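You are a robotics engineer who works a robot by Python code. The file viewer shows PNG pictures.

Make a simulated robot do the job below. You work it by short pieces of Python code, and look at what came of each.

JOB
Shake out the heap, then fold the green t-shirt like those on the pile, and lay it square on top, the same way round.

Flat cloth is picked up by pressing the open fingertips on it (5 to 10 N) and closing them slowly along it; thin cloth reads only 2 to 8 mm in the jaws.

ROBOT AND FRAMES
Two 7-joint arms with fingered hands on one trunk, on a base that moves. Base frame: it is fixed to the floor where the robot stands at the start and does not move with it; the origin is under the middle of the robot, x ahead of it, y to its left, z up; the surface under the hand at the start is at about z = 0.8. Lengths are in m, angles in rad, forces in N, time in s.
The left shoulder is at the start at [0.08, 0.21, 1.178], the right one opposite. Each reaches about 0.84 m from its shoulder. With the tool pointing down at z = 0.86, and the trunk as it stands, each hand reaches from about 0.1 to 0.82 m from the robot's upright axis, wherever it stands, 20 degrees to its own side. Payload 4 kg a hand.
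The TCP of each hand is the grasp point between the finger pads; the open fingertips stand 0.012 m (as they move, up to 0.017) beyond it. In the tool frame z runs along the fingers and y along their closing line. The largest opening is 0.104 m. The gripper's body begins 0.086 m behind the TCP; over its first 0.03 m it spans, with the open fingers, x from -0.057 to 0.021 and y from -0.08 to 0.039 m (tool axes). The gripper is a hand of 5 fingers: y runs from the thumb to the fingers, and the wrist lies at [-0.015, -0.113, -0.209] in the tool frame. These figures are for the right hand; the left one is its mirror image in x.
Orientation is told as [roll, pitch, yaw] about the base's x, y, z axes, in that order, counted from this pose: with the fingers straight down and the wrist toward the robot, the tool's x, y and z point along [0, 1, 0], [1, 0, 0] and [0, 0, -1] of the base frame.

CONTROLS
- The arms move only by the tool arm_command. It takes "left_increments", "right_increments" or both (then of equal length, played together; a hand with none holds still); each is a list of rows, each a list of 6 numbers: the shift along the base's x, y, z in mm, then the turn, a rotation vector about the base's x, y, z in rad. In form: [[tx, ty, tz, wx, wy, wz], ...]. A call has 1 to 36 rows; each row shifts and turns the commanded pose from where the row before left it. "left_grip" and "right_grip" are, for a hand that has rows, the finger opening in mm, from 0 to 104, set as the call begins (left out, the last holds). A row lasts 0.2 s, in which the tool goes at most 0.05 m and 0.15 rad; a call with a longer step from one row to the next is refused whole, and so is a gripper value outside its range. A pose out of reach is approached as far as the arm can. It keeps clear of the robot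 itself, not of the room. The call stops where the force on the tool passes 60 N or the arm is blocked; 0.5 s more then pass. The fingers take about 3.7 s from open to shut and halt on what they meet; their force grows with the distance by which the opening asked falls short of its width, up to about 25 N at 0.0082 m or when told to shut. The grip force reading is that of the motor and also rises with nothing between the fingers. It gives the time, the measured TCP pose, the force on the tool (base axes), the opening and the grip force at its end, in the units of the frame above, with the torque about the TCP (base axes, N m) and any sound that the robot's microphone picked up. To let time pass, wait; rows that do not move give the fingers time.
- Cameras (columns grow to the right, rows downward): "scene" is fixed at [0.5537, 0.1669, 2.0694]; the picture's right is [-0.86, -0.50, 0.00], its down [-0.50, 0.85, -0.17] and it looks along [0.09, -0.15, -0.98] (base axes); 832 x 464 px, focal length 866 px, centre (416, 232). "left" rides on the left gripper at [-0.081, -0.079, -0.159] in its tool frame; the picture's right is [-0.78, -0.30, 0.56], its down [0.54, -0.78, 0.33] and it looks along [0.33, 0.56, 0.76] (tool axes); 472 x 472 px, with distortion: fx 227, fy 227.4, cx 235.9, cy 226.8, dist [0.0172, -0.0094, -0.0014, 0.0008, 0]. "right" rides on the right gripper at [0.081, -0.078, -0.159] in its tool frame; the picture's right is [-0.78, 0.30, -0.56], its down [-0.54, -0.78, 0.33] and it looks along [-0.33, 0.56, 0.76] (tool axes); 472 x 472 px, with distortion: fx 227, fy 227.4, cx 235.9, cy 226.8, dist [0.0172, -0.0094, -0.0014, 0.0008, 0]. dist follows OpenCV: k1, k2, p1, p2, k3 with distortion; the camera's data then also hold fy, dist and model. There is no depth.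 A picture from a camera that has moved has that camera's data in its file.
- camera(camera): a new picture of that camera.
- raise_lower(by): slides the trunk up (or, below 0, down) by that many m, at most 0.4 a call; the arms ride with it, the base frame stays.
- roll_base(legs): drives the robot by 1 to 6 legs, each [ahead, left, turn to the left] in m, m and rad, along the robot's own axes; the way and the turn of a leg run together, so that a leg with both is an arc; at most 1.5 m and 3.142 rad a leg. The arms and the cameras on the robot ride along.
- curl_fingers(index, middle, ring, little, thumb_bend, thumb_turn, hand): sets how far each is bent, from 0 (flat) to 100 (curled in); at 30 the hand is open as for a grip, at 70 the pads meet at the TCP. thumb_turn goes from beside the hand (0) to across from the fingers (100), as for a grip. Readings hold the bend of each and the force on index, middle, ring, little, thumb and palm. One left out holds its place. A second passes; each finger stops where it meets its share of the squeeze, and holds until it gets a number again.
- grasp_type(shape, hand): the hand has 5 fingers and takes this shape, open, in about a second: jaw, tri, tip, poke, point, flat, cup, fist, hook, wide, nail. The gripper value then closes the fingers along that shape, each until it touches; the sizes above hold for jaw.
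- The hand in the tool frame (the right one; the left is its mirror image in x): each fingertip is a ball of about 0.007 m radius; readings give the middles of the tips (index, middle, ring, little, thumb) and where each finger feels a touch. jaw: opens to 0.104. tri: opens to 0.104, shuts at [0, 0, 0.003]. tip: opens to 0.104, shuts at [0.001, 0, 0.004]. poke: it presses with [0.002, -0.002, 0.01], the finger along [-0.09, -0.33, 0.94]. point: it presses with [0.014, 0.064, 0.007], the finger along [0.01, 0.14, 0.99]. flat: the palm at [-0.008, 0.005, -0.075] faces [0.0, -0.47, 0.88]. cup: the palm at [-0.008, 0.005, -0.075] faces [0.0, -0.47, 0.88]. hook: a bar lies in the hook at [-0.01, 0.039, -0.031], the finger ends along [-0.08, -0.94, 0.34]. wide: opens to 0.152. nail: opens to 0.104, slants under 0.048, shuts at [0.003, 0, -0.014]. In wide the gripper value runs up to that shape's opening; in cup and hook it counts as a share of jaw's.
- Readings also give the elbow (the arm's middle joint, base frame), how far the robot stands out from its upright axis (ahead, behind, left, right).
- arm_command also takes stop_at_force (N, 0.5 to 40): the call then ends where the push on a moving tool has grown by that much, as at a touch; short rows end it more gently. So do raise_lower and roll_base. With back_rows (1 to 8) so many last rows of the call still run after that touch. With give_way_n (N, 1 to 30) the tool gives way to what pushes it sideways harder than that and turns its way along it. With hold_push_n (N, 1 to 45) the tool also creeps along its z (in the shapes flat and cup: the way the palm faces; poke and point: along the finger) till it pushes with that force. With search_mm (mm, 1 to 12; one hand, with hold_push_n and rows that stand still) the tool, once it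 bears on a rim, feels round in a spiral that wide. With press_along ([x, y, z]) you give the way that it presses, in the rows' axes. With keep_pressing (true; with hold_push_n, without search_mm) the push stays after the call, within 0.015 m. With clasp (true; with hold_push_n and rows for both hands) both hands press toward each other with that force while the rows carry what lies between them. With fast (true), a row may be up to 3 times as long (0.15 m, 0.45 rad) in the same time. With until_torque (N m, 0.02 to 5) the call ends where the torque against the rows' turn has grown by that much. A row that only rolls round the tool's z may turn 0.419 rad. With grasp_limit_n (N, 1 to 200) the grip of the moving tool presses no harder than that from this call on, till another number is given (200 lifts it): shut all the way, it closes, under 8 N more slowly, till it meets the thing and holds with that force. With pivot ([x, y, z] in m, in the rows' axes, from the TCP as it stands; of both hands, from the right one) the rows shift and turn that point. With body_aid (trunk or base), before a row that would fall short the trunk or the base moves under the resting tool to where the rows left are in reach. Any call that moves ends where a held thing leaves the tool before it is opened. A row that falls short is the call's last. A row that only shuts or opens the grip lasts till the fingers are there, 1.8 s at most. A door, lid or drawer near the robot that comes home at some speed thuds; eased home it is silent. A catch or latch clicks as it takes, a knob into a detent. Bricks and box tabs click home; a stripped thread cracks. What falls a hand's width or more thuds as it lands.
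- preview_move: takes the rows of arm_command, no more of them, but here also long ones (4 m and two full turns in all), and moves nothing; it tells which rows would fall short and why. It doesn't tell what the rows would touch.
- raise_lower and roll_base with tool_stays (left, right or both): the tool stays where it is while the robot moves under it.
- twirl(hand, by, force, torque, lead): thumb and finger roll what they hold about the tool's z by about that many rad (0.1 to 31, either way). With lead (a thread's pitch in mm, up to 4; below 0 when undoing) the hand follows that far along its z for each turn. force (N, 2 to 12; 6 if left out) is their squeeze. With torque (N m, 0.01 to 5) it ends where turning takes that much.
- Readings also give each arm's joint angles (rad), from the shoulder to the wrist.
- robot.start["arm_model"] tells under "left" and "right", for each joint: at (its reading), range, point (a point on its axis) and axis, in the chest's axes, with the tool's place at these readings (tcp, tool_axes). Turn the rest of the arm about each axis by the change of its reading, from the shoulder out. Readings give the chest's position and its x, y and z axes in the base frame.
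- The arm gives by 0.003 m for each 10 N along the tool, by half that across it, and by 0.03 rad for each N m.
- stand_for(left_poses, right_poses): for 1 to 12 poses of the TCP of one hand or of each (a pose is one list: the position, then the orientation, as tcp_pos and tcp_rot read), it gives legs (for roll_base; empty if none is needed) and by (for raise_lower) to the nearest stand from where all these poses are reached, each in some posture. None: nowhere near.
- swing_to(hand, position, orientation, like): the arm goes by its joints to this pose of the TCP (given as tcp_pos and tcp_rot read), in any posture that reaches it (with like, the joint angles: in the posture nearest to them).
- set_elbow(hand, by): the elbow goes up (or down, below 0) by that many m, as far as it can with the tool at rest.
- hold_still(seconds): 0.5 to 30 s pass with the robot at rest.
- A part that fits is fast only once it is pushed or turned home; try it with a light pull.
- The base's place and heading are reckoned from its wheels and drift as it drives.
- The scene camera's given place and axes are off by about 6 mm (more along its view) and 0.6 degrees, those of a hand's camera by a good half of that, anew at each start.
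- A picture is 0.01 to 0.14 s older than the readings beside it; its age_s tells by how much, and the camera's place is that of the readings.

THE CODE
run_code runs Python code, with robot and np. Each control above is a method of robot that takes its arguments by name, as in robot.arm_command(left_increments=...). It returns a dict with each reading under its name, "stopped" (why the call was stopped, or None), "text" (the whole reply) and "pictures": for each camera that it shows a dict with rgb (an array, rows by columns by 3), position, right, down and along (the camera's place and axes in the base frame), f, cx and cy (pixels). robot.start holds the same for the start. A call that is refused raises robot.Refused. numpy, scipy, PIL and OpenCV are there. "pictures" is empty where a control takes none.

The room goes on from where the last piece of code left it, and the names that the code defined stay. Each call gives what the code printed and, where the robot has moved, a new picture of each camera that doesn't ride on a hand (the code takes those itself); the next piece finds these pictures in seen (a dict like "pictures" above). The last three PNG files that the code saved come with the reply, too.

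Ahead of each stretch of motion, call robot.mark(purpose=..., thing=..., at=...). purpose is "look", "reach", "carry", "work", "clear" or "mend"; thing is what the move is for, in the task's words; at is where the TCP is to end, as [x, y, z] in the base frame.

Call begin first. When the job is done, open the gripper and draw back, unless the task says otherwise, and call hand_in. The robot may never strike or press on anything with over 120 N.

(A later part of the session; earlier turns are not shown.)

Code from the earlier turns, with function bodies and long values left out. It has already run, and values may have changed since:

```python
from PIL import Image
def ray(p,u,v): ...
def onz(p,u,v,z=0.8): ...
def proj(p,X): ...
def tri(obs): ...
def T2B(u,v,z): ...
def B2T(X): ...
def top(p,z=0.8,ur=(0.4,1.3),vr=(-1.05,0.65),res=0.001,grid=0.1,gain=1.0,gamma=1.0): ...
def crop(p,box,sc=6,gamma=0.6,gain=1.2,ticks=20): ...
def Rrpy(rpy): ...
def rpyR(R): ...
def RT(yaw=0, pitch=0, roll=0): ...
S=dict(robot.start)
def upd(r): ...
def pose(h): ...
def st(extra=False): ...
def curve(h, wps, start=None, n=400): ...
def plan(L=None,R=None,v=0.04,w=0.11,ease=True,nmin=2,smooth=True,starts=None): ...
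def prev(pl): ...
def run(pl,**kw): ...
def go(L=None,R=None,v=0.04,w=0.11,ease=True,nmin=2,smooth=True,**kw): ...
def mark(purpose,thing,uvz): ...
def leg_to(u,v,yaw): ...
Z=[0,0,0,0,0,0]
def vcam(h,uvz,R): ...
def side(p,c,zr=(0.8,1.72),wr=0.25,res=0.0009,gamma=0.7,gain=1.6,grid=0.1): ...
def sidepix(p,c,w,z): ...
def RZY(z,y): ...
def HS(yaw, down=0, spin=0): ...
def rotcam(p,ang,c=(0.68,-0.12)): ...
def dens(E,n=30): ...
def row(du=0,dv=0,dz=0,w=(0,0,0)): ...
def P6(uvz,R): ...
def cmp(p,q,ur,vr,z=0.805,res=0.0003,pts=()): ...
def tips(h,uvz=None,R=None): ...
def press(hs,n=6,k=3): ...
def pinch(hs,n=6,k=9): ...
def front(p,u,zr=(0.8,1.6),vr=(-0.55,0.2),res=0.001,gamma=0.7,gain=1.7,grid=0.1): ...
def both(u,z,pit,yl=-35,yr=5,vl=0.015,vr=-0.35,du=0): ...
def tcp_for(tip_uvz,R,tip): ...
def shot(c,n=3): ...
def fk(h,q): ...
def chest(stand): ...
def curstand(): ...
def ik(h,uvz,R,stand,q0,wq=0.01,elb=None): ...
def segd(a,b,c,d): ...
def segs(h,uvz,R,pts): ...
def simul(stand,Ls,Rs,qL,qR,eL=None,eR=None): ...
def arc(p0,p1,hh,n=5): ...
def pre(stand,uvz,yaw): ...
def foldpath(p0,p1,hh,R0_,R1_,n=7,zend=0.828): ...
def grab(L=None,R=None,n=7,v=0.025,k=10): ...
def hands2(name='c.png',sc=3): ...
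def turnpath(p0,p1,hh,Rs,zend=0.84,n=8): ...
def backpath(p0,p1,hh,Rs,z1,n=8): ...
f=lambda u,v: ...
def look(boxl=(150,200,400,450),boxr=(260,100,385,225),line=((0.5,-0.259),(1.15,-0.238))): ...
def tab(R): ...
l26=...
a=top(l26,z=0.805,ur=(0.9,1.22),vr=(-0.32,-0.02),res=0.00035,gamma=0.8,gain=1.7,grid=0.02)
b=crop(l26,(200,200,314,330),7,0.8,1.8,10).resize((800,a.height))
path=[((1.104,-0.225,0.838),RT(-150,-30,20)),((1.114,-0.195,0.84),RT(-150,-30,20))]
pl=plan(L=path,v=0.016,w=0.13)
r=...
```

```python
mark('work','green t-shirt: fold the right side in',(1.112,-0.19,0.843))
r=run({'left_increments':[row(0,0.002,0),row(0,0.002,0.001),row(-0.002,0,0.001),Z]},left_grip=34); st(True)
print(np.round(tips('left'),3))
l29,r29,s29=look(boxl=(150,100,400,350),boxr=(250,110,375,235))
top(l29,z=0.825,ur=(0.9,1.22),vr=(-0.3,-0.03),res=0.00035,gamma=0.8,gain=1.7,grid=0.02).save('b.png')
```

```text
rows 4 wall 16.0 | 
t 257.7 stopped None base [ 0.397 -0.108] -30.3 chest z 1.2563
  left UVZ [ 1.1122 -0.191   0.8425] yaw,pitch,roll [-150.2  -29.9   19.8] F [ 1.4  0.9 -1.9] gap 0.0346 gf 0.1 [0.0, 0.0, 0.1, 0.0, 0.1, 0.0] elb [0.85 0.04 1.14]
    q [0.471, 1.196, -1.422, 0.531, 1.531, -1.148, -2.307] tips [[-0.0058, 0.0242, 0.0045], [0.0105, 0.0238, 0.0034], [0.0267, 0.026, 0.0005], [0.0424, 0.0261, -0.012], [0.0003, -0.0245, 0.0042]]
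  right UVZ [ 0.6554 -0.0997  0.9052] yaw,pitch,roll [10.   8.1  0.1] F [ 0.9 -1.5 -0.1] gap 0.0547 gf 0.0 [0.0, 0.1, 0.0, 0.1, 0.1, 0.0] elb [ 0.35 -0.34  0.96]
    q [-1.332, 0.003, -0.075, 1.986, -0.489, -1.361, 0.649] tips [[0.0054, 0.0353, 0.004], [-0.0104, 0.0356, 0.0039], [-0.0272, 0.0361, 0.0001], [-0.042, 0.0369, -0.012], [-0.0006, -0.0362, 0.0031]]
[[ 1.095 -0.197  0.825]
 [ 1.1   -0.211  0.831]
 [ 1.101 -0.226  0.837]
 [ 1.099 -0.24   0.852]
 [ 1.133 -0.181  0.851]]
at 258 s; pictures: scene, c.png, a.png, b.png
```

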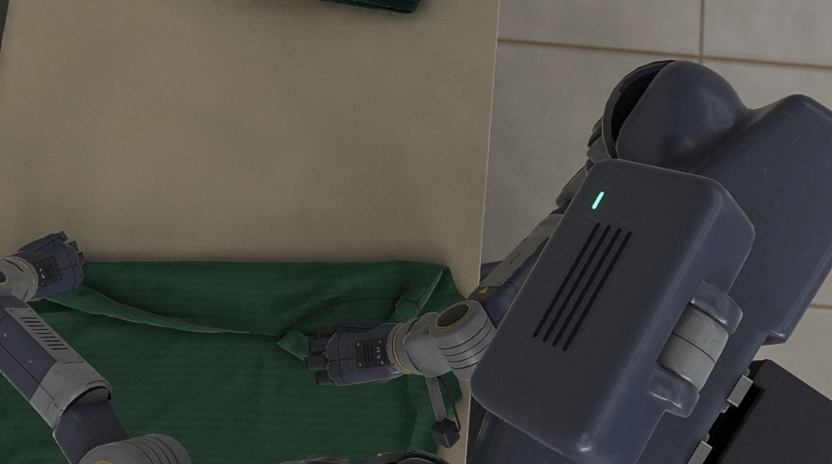

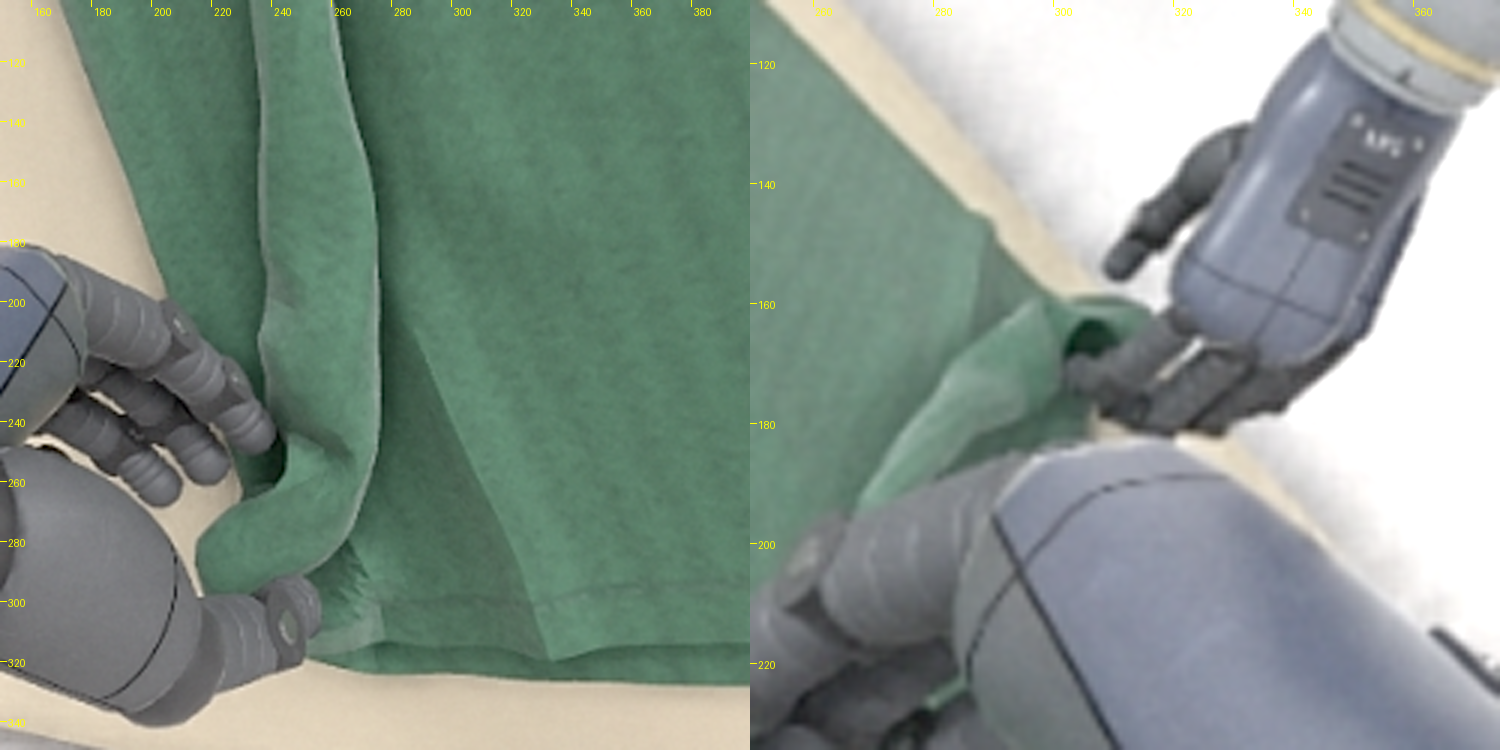

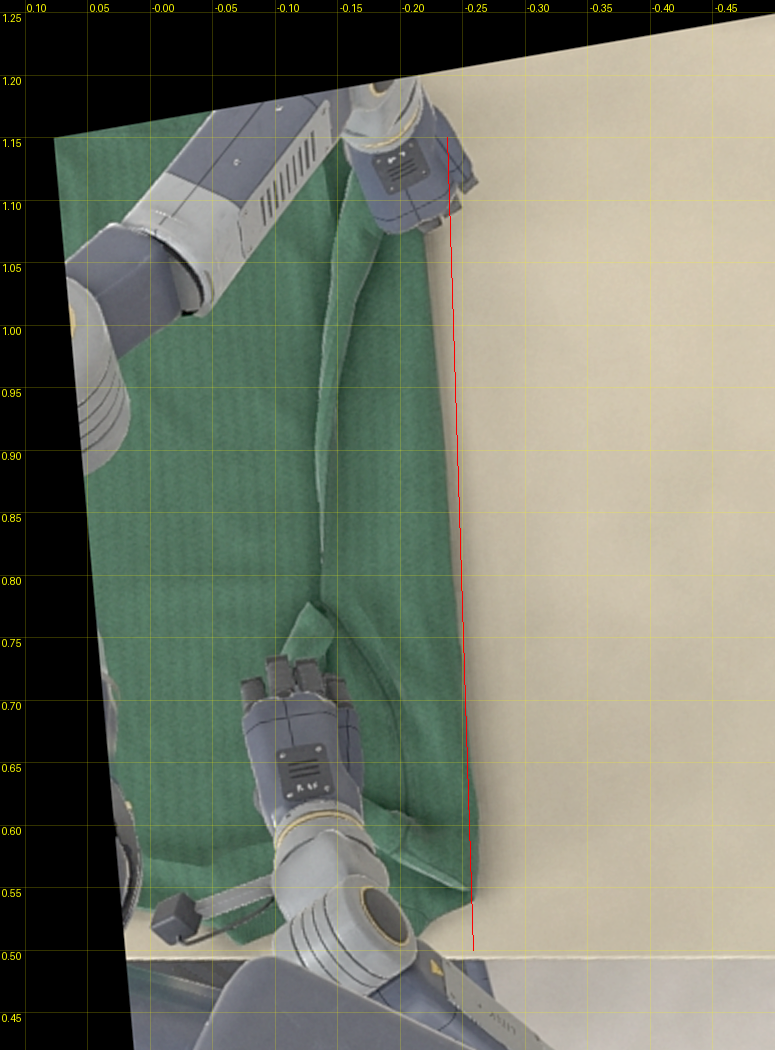

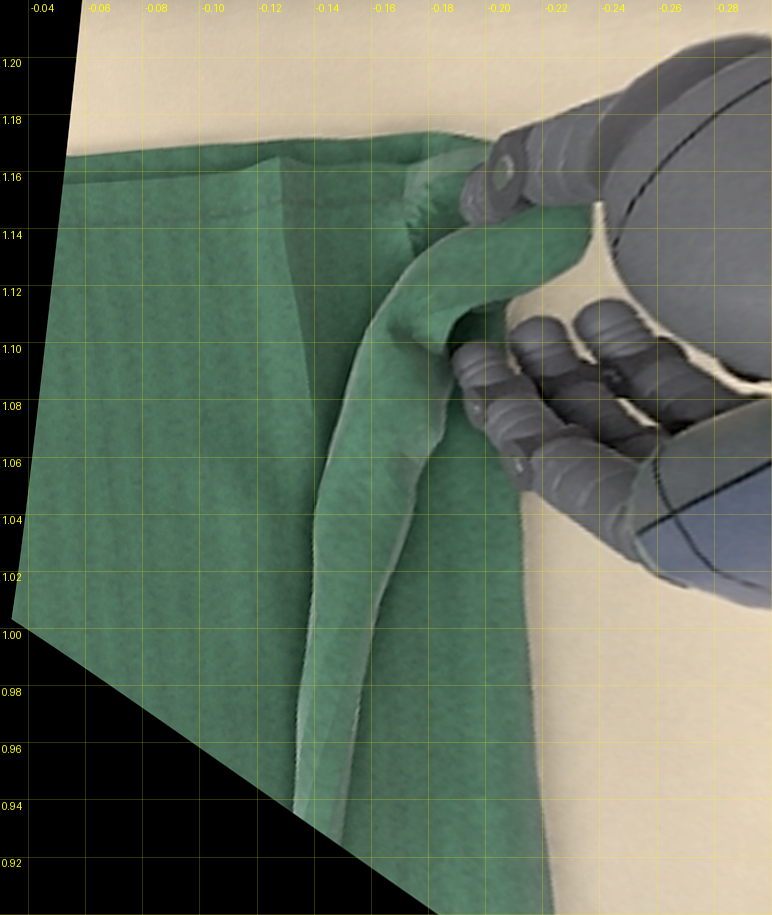

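```python
Rb=RT(-150,-30,20); tip=(-0.006,0.038,0.004)
ip=[(1.095,-0.178,0.826),(1.102,-0.158,0.842),(1.108,-0.135,0.838),(1.112,-0.105,0.824)]
path=[(tuple(tcp_for(p,Rb,tip)),Rb) for p in ip]
mark('work','green t-shirt: smooth the folded edge',path[-1][0])
pl=plan(L=path,v=0.016); r=prev(pl)
if 'every row' in r['text']:
    r=run(pl,left_grip=60); st(True); print(np.round(tips('left'),3))
    l30,r30,s30=look(boxl=(120,100,370,350),boxr=(230,90,355,215))
    top(l30,z=0.815,ur=(0.9,1.22),vr=(-0.28,-0.01),res=0.00035,gamma=0.8,gain=1.7,grid=0.02).save('b.png')
```

```text
PREVIEW every row is in reach
left fingertips at the last pose, as now bent (base frame): [[1.057, 0.388, 0.831], [1.069, 0.377, 0.836], [1.077, 0.365, 0.843], [1.08, 0.352, 0.858], [1.085, 0.419, 0.858]]
rows 9 wall 33.4 | 
t 260.0 stopped None base [ 0.397 -0.108] -30.3 chest z 1.2565
  left UVZ [ 1.1403 -0.0935  0.8477] yaw,pitch,roll [-150.2  -29.8   19.9] F [-0.2 -0.6  1.6] gap 0.059 gf 0.2 [0.0, 0.0, 0.0, 0.1, 0.0, 0.0] elb [0.84 0.09 1.15]
    q [0.644, 1.208, -1.41, 0.504, 1.56, -1.211, -2.508] tips [[-0.0059, 0.0371, 0.0045], [0.0113, 0.0369, 0.0037], [0.0275, 0.0374, 0.0011], [0.0427, 0.0404, -0.0126], [0.0004, -0.0384, 0.0031]]
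  right UVZ [ 0.6555 -0.0997  0.9052] yaw,pitch,roll [10.   8.1  0.1] F [ 0.9 -1.5  0. ] gap 0.0547 gf 0.2 [0.1, 0.0, 0.2, 0.0, 0.0, 0.0] elb [ 0.35 -0.34  0.96]
    q [-1.332, 0.002, -0.075, 1.988, -0.489, -1.36, 0.649] tips [[0.0054, 0.0353, 0.004], [-0.0104, 0.0356, 0.0039], [-0.0272, 0.0361, 0.0001], [-0.042, 0.0369, -0.012], [-0.0006, -0.0362, 0.0031]]
[[ 1.113 -0.104  0.824]
 [ 1.118 -0.12   0.83 ]
 [ 1.122 -0.134  0.836]
 [ 1.116 -0.149  0.851]
 [ 1.171 -0.078  0.864]]
at 260 s; pictures: scene, c.png, a.png, b.png
```

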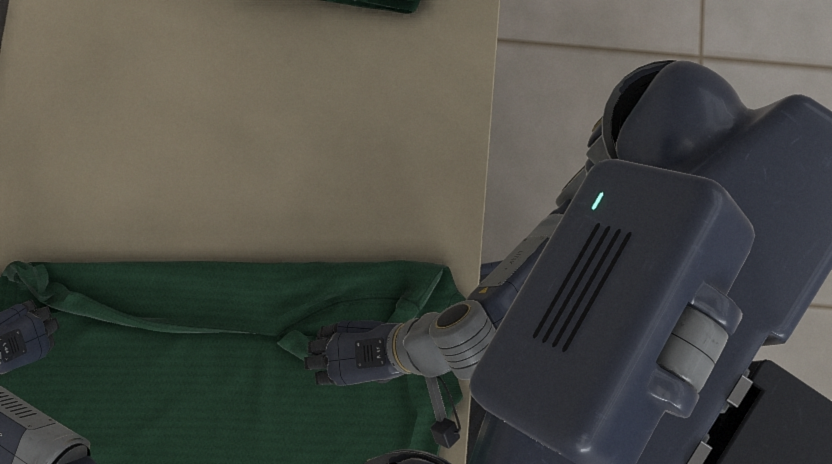

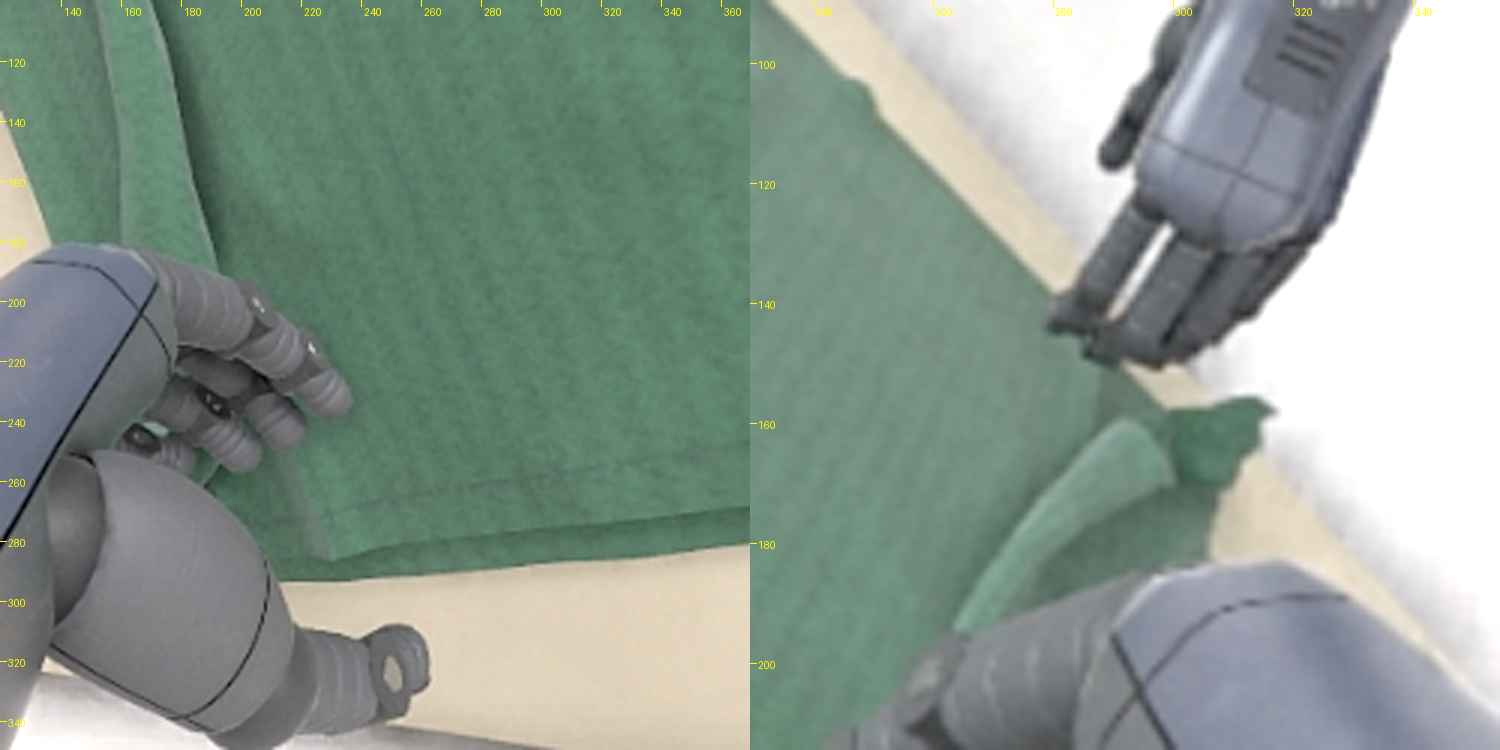

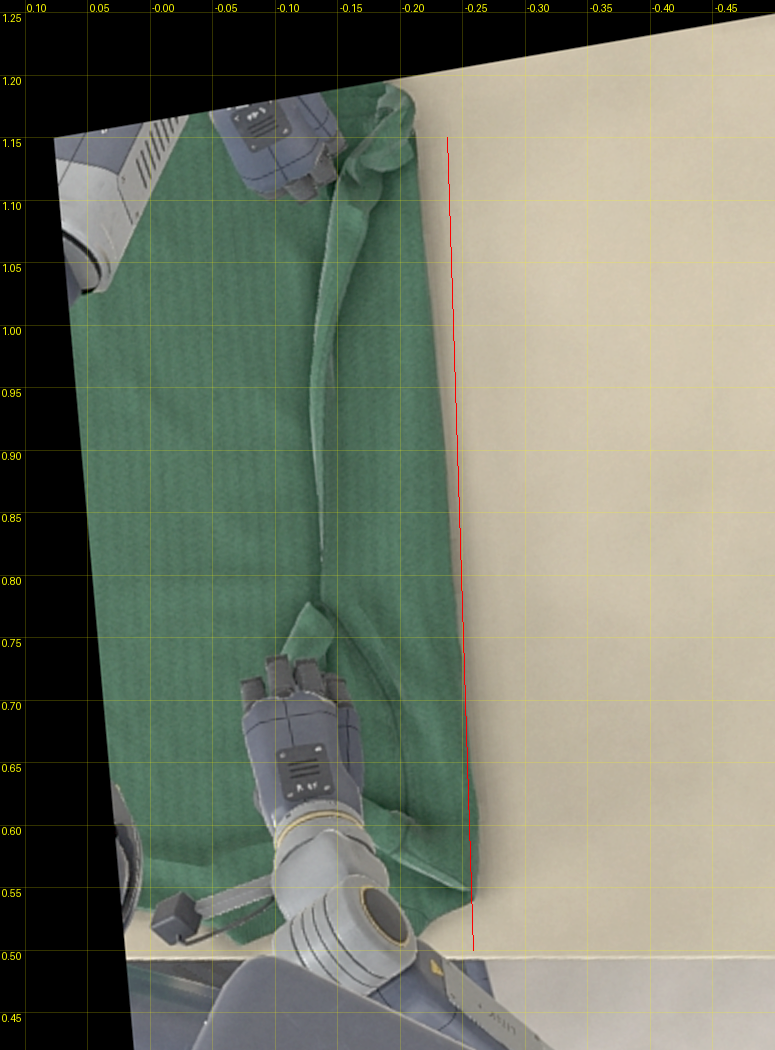

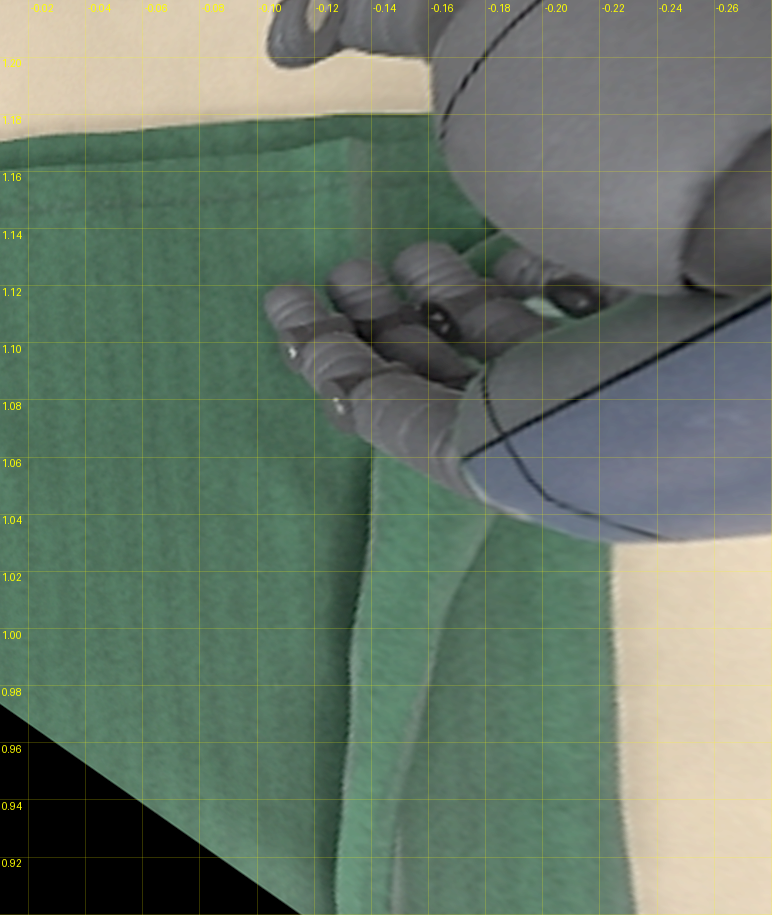

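```python
Image.fromarray(np.hstack([crop(s30,(0,245,100,345),9,0.6,1.8,10),crop(r30,(270,140,330,200),15,0.8,1.7,10)])).save('a.png')
for (us,vs),(ur,vr_) in [((20,262),(317,158)),((24,265),(313,156)),((47,268),(309,168)),((38,298),(293,160)),((62,287),(300,169))]:
    X,e=tri([(s30,us,vs),(r30,ur,vr_)]); print(np.round(B2T(X),3),e)
crop(l30,(0,0,472,472),2,0.8,1.6,50).save('b.png')
```

```text
[ 1.148 -0.204  0.851] [array([-0.5,  1. ]), array([0.3, 0.5])]
[ 1.144 -0.197  0.848] [array([-1.7,  3.7]), array([1.3, 1.8])]
[ 1.117 -0.202  0.83 ] [array([-0.1,  0.1]), array([0., 0.])]
[ 1.132 -0.161  0.808] [array([ 0.3, -0.8]), array([-0.3, -0.4])]
[ 1.094 -0.18   0.822] [array([ 0.8, -1.8]), array([-0.6, -0.9])]
at 260 s; pictures: a.png, b.png
```

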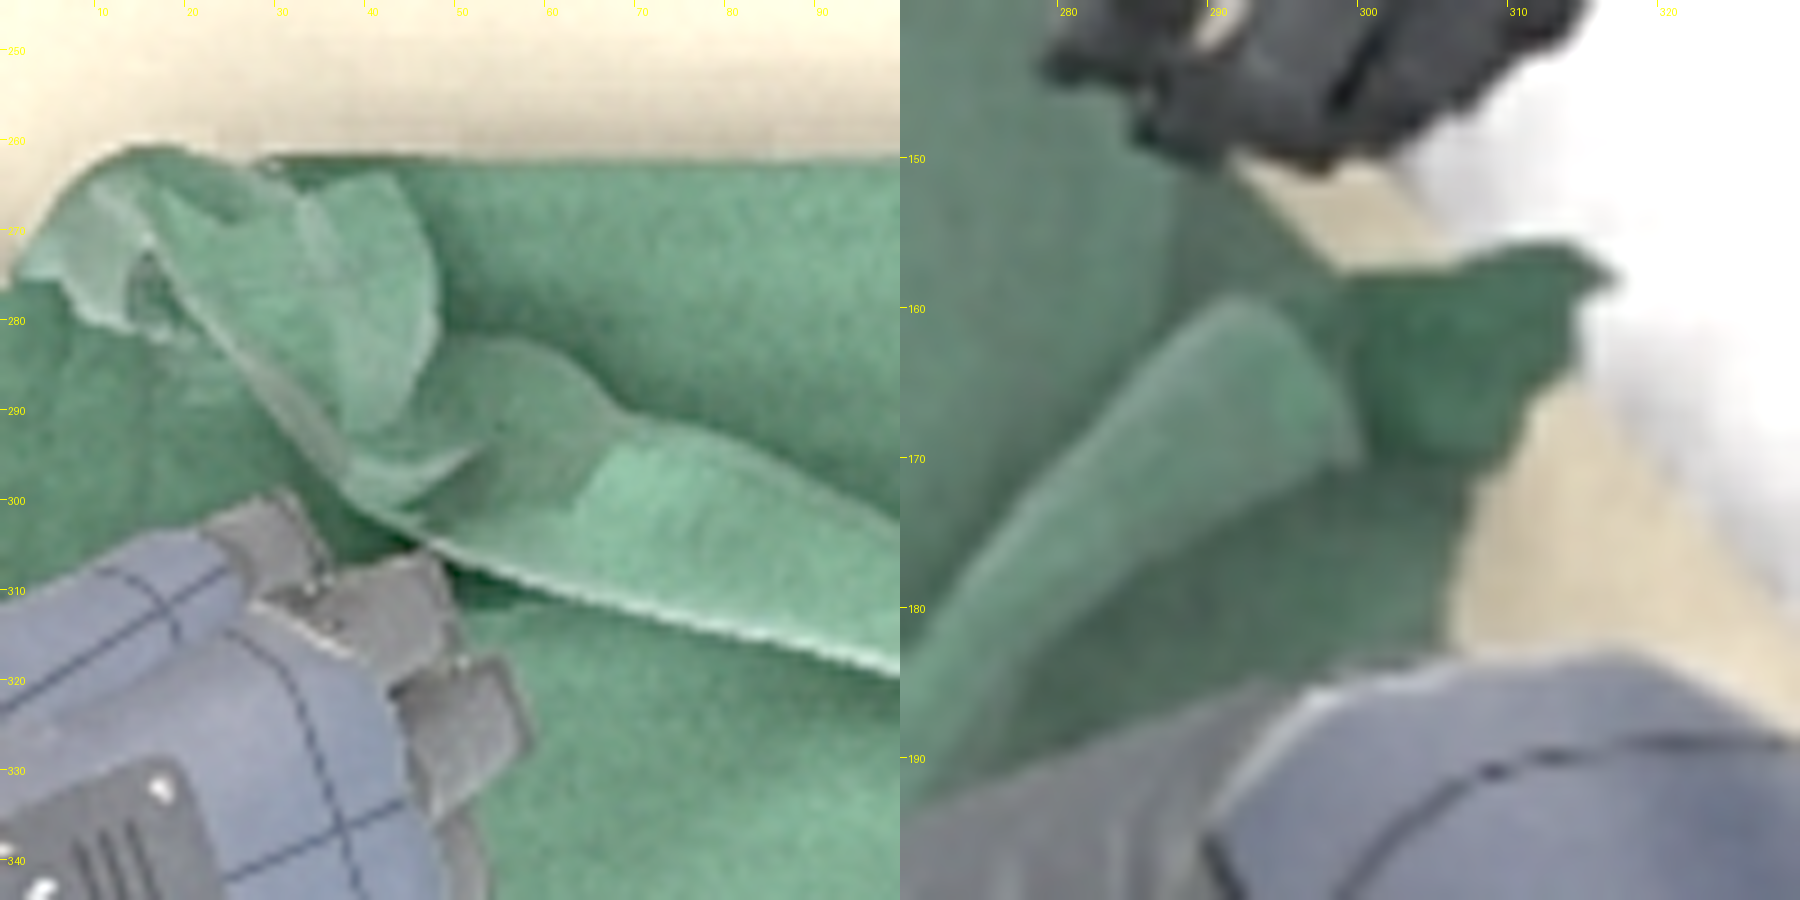

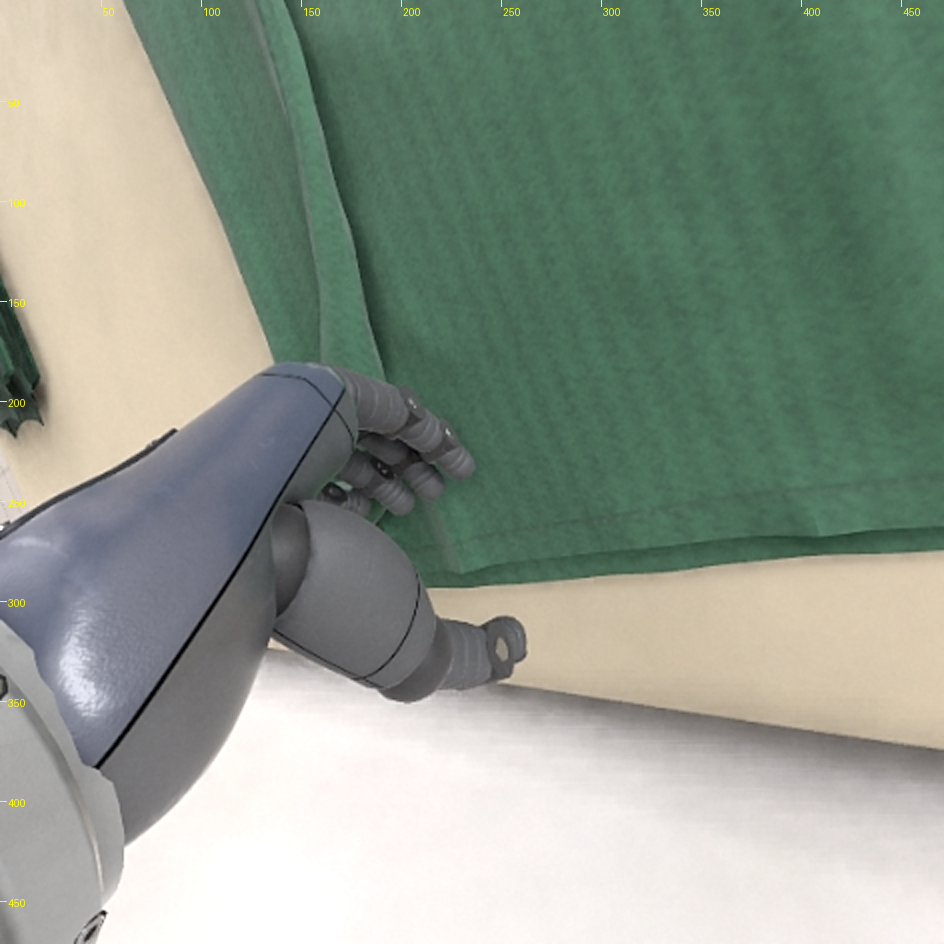

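```python
a=np.array(top(r30,z=0.825,ur=(0.52,0.82),vr=(-0.28,-0.04),res=0.00035,gamma=0.8,gain=1.7,grid=0.02)); b=np.array(top(s30,z=0.825,ur=(0.52,0.82),vr=(-0.28,-0.04),res=0.00035,gamma=0.7,gain=2.0,grid=0.02))
Image.fromarray(np.hstack([a,b])).save('b.png')
cs=curstand()
for yaw,pitch in[(-60,0),(-60,-6),(-50,-4),(-70,-6)]:
  for v in(-0.235,-0.11):
    R_=RT(yaw,pitch); tp=tcp_for((1.13,v,0.83),R_,(0.011,0.05,0.004))
    q,e,pts=ik('left',tp,R_,cs,np.array([0.5,1.1,-1.4,0.7,1.5,-0.7,-0.5])); print('L',yaw,pitch,np.round(tp,3),np.round(q,2),round(e,3),np.round(pts[5],2))
for yaw,pitch in[(50,0),(65,-3),(80,-3)]:
  q=np.array(S['right_joint angles'])
  for v in(-0.18,-0.04):
    R_=RT(yaw,pitch); tp=tcp_for((0.67,v,0.822),R_,(-0.011,0.05,0.004))
    q,e,pts=ik('right',tp,R_,cs,q); print('R',yaw,pitch,np.round(tp,3),np.round(q,2),round(e,3),np.round(pts[3],2),np.round(pts[5],2))
```

```text
L -60 0 [ 1.095 -0.197  0.834] [ 0.69  1.07 -1.43  0.76  1.49 -0.74 -0.62] 0.0 [ 1.05 -0.09  1.04]
L -60 0 [ 1.095 -0.072  0.834] [ 1.    1.03 -1.42  0.87  1.55 -0.86 -0.86] 0.0 [1.05 0.03 1.04]
L -60 -6 [ 1.096 -0.198  0.839] [ 0.61  1.13 -1.45  0.69  1.48 -0.83 -0.56] 0.0 [ 1.06 -0.11  1.06]
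L -60 -6 [ 1.096 -0.073  0.839] [ 0.94  1.1  -1.46  0.84  1.52 -0.91 -0.76] 0.0 [1.06 0.01 1.06]
L -50 -4 [ 1.09  -0.204  0.837] [ 0.66  1.12 -1.52  0.83  1.31 -0.74 -0.2 ] 0.0 [ 1.04 -0.12  1.05]
L -50 -4 [ 1.09  -0.079  0.837] [ 1.01  1.09 -1.54  0.98  1.39 -0.8  -0.45] 0.0 [1.04 0.01 1.05]
L -70 -6 [ 1.103 -0.192  0.839] [ 0.54  1.14 -1.35  0.52  1.6  -0.93 -0.9 ] 0.0 [ 1.09 -0.1   1.06]
L -70 -6 [ 1.103 -0.067  0.839] [ 0.86  1.11 -1.37  0.68  1.61 -1.02 -1.06] 0.0 [1.09 0.02 1.06]
R 50 0 [ 0.629 -0.211  0.826] [-1.13 -0.24  0.41  1.94  0.5  -1.22 -0.7 ] 0.0 [ 0.28 -0.37  0.97] [ 0.57 -0.31  1.04]
R 50 0 [ 0.629 -0.071  0.826] [-1.36 -0.02  0.17  1.79  0.15 -1.14 -0.23] 0.0 [ 0.34 -0.35  0.96] [ 0.57 -0.17  1.04]
R 65 -3 [ 0.639 -0.22   0.829] [-0.96 -0.06  0.38  1.85  0.54 -1.49 -1.04] 0.0 [ 0.32 -0.34  0.96] [ 0.61 -0.32  1.04]
R 65 -3 [ 0.639 -0.08   0.829] [-1.21  0.08  0.16  1.72  0.33 -1.31 -0.62] 0.0 [ 0.36 -0.32  0.96] [ 0.61 -0.18  1.04]
R 80 -3 [ 0.651 -0.227  0.829] [-0.83  0.07  0.33  1.73  0.57 -1.68 -1.32] 0.0 [ 0.36 -0.32  0.96] [ 0.65 -0.33  1.04]
R 80 -3 [ 0.651 -0.087  0.829] [-1.1   0.17  0.15  1.62  0.46 -1.45 -0.95] 0.0 [ 0.38 -0.31  0.96] [ 0.65 -0.19  1.04]
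at 260 s; pictures: b.png
```

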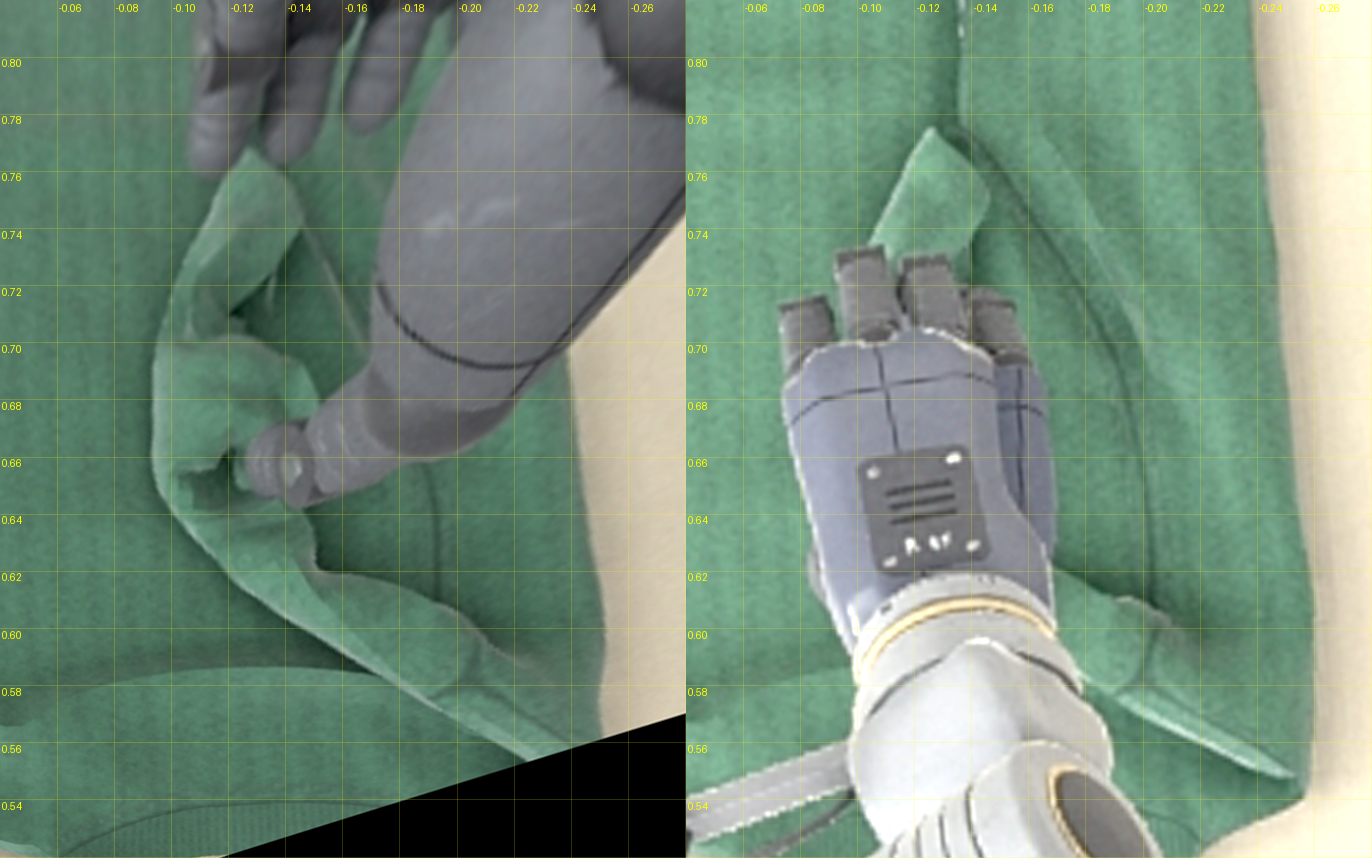

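```python
RL=RT(-68,-6); tl=(0.011,0.049,0.004); RR=RT(80,-5); tr=(-0.011,0.049,0.004)
Lp=[((1.125,-0.125,0.885),RT(-122,-20,12)),(tuple(tcp_for((1.137,-0.235,0.875),RL,tl)),RT(-75,-6,2)),(tuple(tcp_for((1.138,-0.242,0.84),RL,tl)),RL)]
Rp=[((0.66,-0.15,0.895),RT(35,3)),(tuple(tcp_for((0.668,-0.18,0.855),RR,tr)),RT(75,-5)),(tuple(tcp_for((0.668,-0.18,0.822),RR,tr)),RR)]
mark('reach','green t-shirt: turned-back cuff and hem corner',Rp[-1][0])
pl=plan(L=Lp,R=Rp,v=0.035,w=0.13); r=prev(pl)
if 'every row' in r['text']:
    r=run(pl,left_grip=84,right_grip=84); st(True); print(np.round(tips('left'),3)); print(np.round(tips('right'),3))
    l31,r31,s31=shot('left'),shot('right'),shot('scene')
    Image.fromarray(np.hstack([crop(l31,(120,150,380,410),3,0.7,1.6,50),crop(r31,(100,110,360,370),3,0.7,1.6,50)])).save('c.png')
    cmp(r31,r30,(0.55,0.8),(-0.24,-0.04),z=0.825,pts=[t[:2] for t in tips('right')]).save('b.png')
```

```text
PREVIEW every row is in reach
left fingertips at the last pose, as now bent (base frame): [[1.112, 0.261, 0.842], [1.123, 0.274, 0.842], [1.134, 0.286, 0.845], [1.148, 0.294, 0.857], [1.061, 0.316, 0.851]]
right fingertips at the last pose, as now bent (base frame): [[0.668, 0.104, 0.823], [0.685, 0.108, 0.823], [0.701, 0.114, 0.827], [0.714, 0.119, 0.839], [0.692, 0.037, 0.83]]
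rows 15 wall 15.3 | 
t 263.5 stopped None base [ 0.397 -0.108] -30.3 chest z 1.2569
  left UVZ [ 1.1092 -0.2011  0.8496] yaw,pitch,roll [-67.7  -6.2   0.1] F [0.6 1.  0.6] gap 0.0826 gf 0.0 [0.1, 0.1, 0.1, 0.1, 0.0, 0.0] elb [0.84 0.05 1.13]
    q [0.532, 1.159, -1.332, 0.545, 1.546, -0.929, -0.815] tips [[-0.0064, 0.0492, 0.0039], [0.0101, 0.0484, 0.0037], [0.0267, 0.0493, -0.0003], [0.0438, 0.0499, -0.0151], [-0.0001, -0.0502, 0.0024]]
  right UVZ [ 0.6484 -0.226   0.8305] yaw,pitch,roll [79.9 -5.1 -0.3] F [ 1.5 -3.  -1.2] gap 0.0839 gf 0.0 [0.0, 0.0, 0.1, 0.0, 0.0, 0.1] elb [ 0.36 -0.32  0.96]
    q [-0.885, 0.068, 0.346, 1.758, 0.525, -1.682, -1.288] tips [[0.0058, 0.0489, 0.0039], [-0.0111, 0.0487, 0.0046], [-0.028, 0.049, 0.0001], [-0.0425, 0.0502, -0.0161], [0.0002, -0.0499, 0.0025]]
[[ 1.122 -0.248  0.84 ]
 [ 1.137 -0.241  0.841]
 [ 1.153 -0.236  0.845]
 [ 1.169 -0.232  0.859]
 [ 1.09  -0.155  0.853]]
[[ 0.651 -0.177  0.822]
 [ 0.668 -0.181  0.822]
 [ 0.685 -0.183  0.826]
 [ 0.699 -0.183  0.842]
 [ 0.639 -0.275  0.832]]
at 264 s; pictures: scene, c.png, b.png
```

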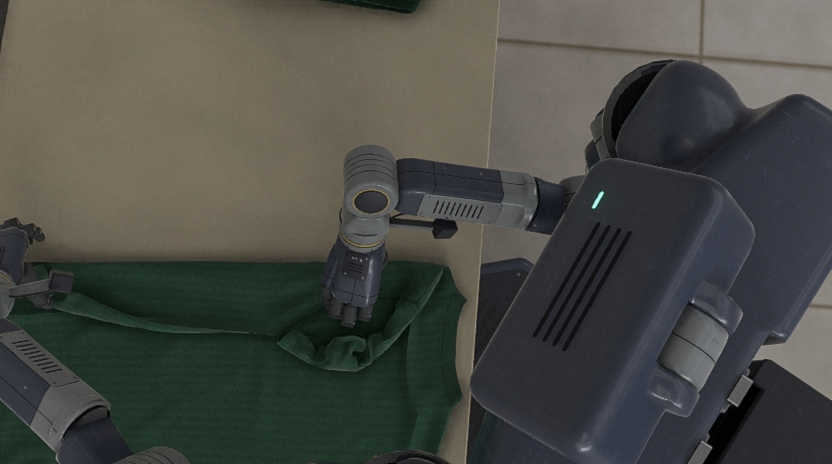

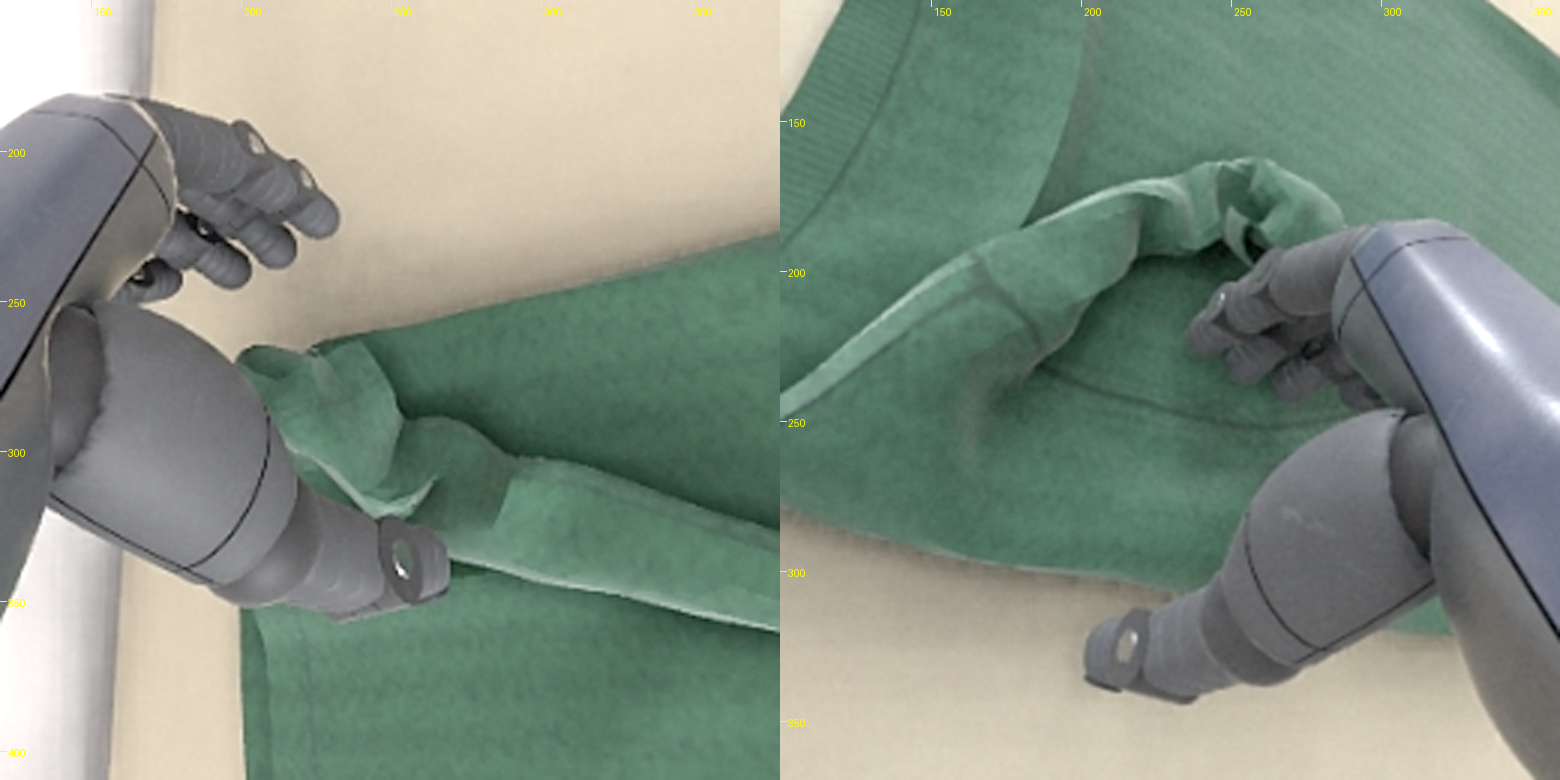

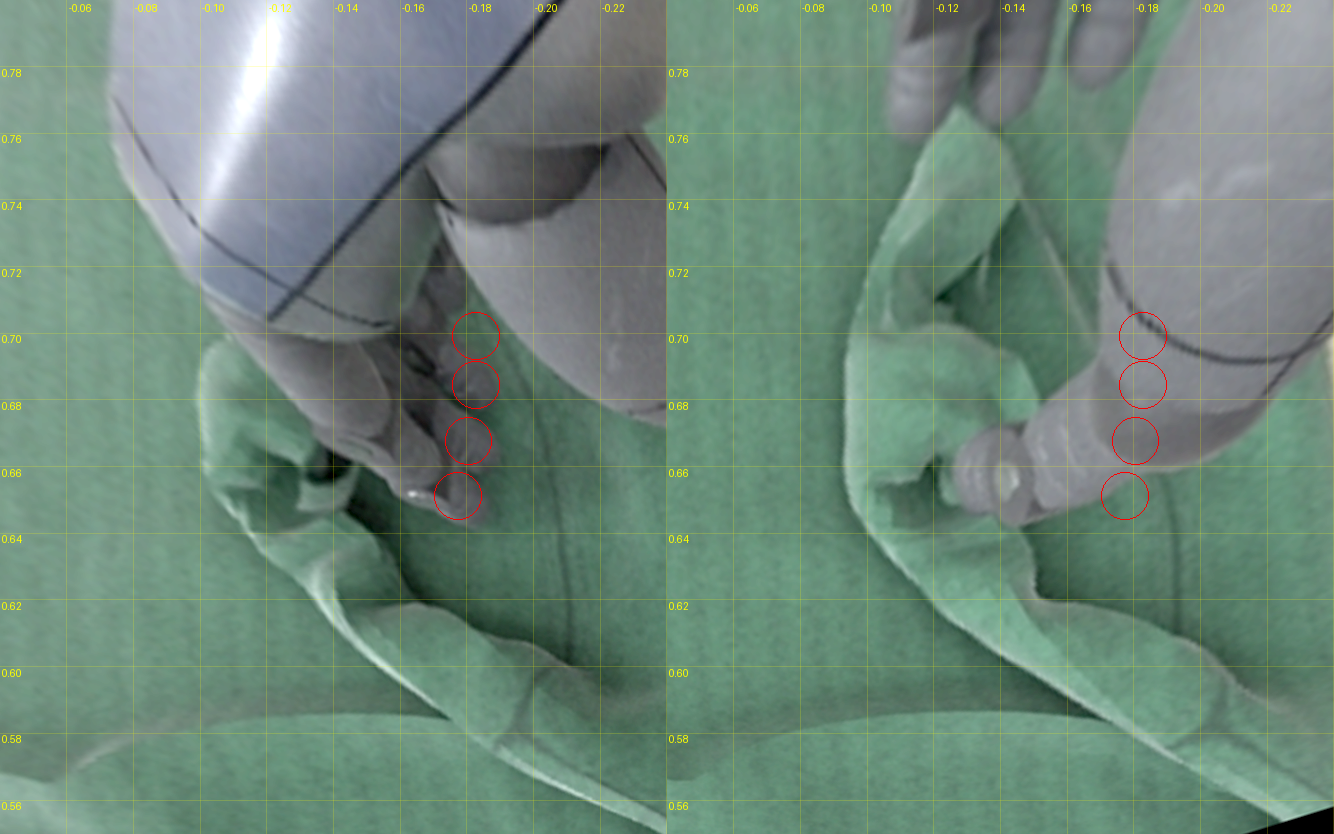

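```python
Lp=[(tuple(tcp_for(p,RL,tl)),RL) for p in[(1.139,-0.21,0.834),(1.144,-0.175,0.827),(1.148,-0.15,0.823)]]
Rp=[(tuple(tcp_for(p,RR,tr)),RR) for p in[(0.667,-0.165,0.819),(0.662,-0.125,0.82),(0.655,-0.09,0.821)]]
mark('work','green t-shirt: smooth the cuff and hem corner',Rp[-1][0])
pl=plan(L=Lp,R=Rp,v=0.02); r=prev(pl)
if 'every row' in r['text']:
    r=run(pl); st()
    l32,r32,s32=look()
    Image.fromarray(np.hstack([crop(l32,(120,150,380,410),3,0.7,1.6,50),crop(r32,(100,110,360,370),3,0.7,1.6,50)])).save('c.png')
```

```text
PREVIEW every row is in reach
left fingertips at the last pose, as now bent (base frame): [[1.091, 0.341, 0.823], [1.102, 0.353, 0.823], [1.114, 0.365, 0.827], [1.126, 0.375, 0.842], [1.023, 0.412, 0.835]]
right fingertips at the last pose, as now bent (base frame): [[0.615, 0.193, 0.821], [0.631, 0.198, 0.821], [0.647, 0.202, 0.825], [0.661, 0.209, 0.84], [0.646, 0.1, 0.83]]
rows 8 wall 30.9 | 
t 265.5 stopped None base [ 0.397 -0.108] -30.3 chest z 1.2571
  left UVZ [ 1.1197 -0.1094  0.8319] yaw,pitch,roll [-67.8  -6.2  -0.1] F [ 0.  -0.9 -0.7] gap 0.0826 gf 0.1 [0.0, 0.0, 0.0, 0.0, 0.1, 0.0] elb [0.83 0.1  1.12]
  right UVZ [ 0.636  -0.1358  0.8289] yaw,pitch,roll [79.9 -4.9  0. ] F [ 2.8 -0.4 -1. ] gap 0.0839 gf 0.0 [0.0, 0.1, 0.1, 0.0, 0.0, 0.0] elb [ 0.36 -0.32  0.96]
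at 266 s; pictures: scene, a.png, c.png
```

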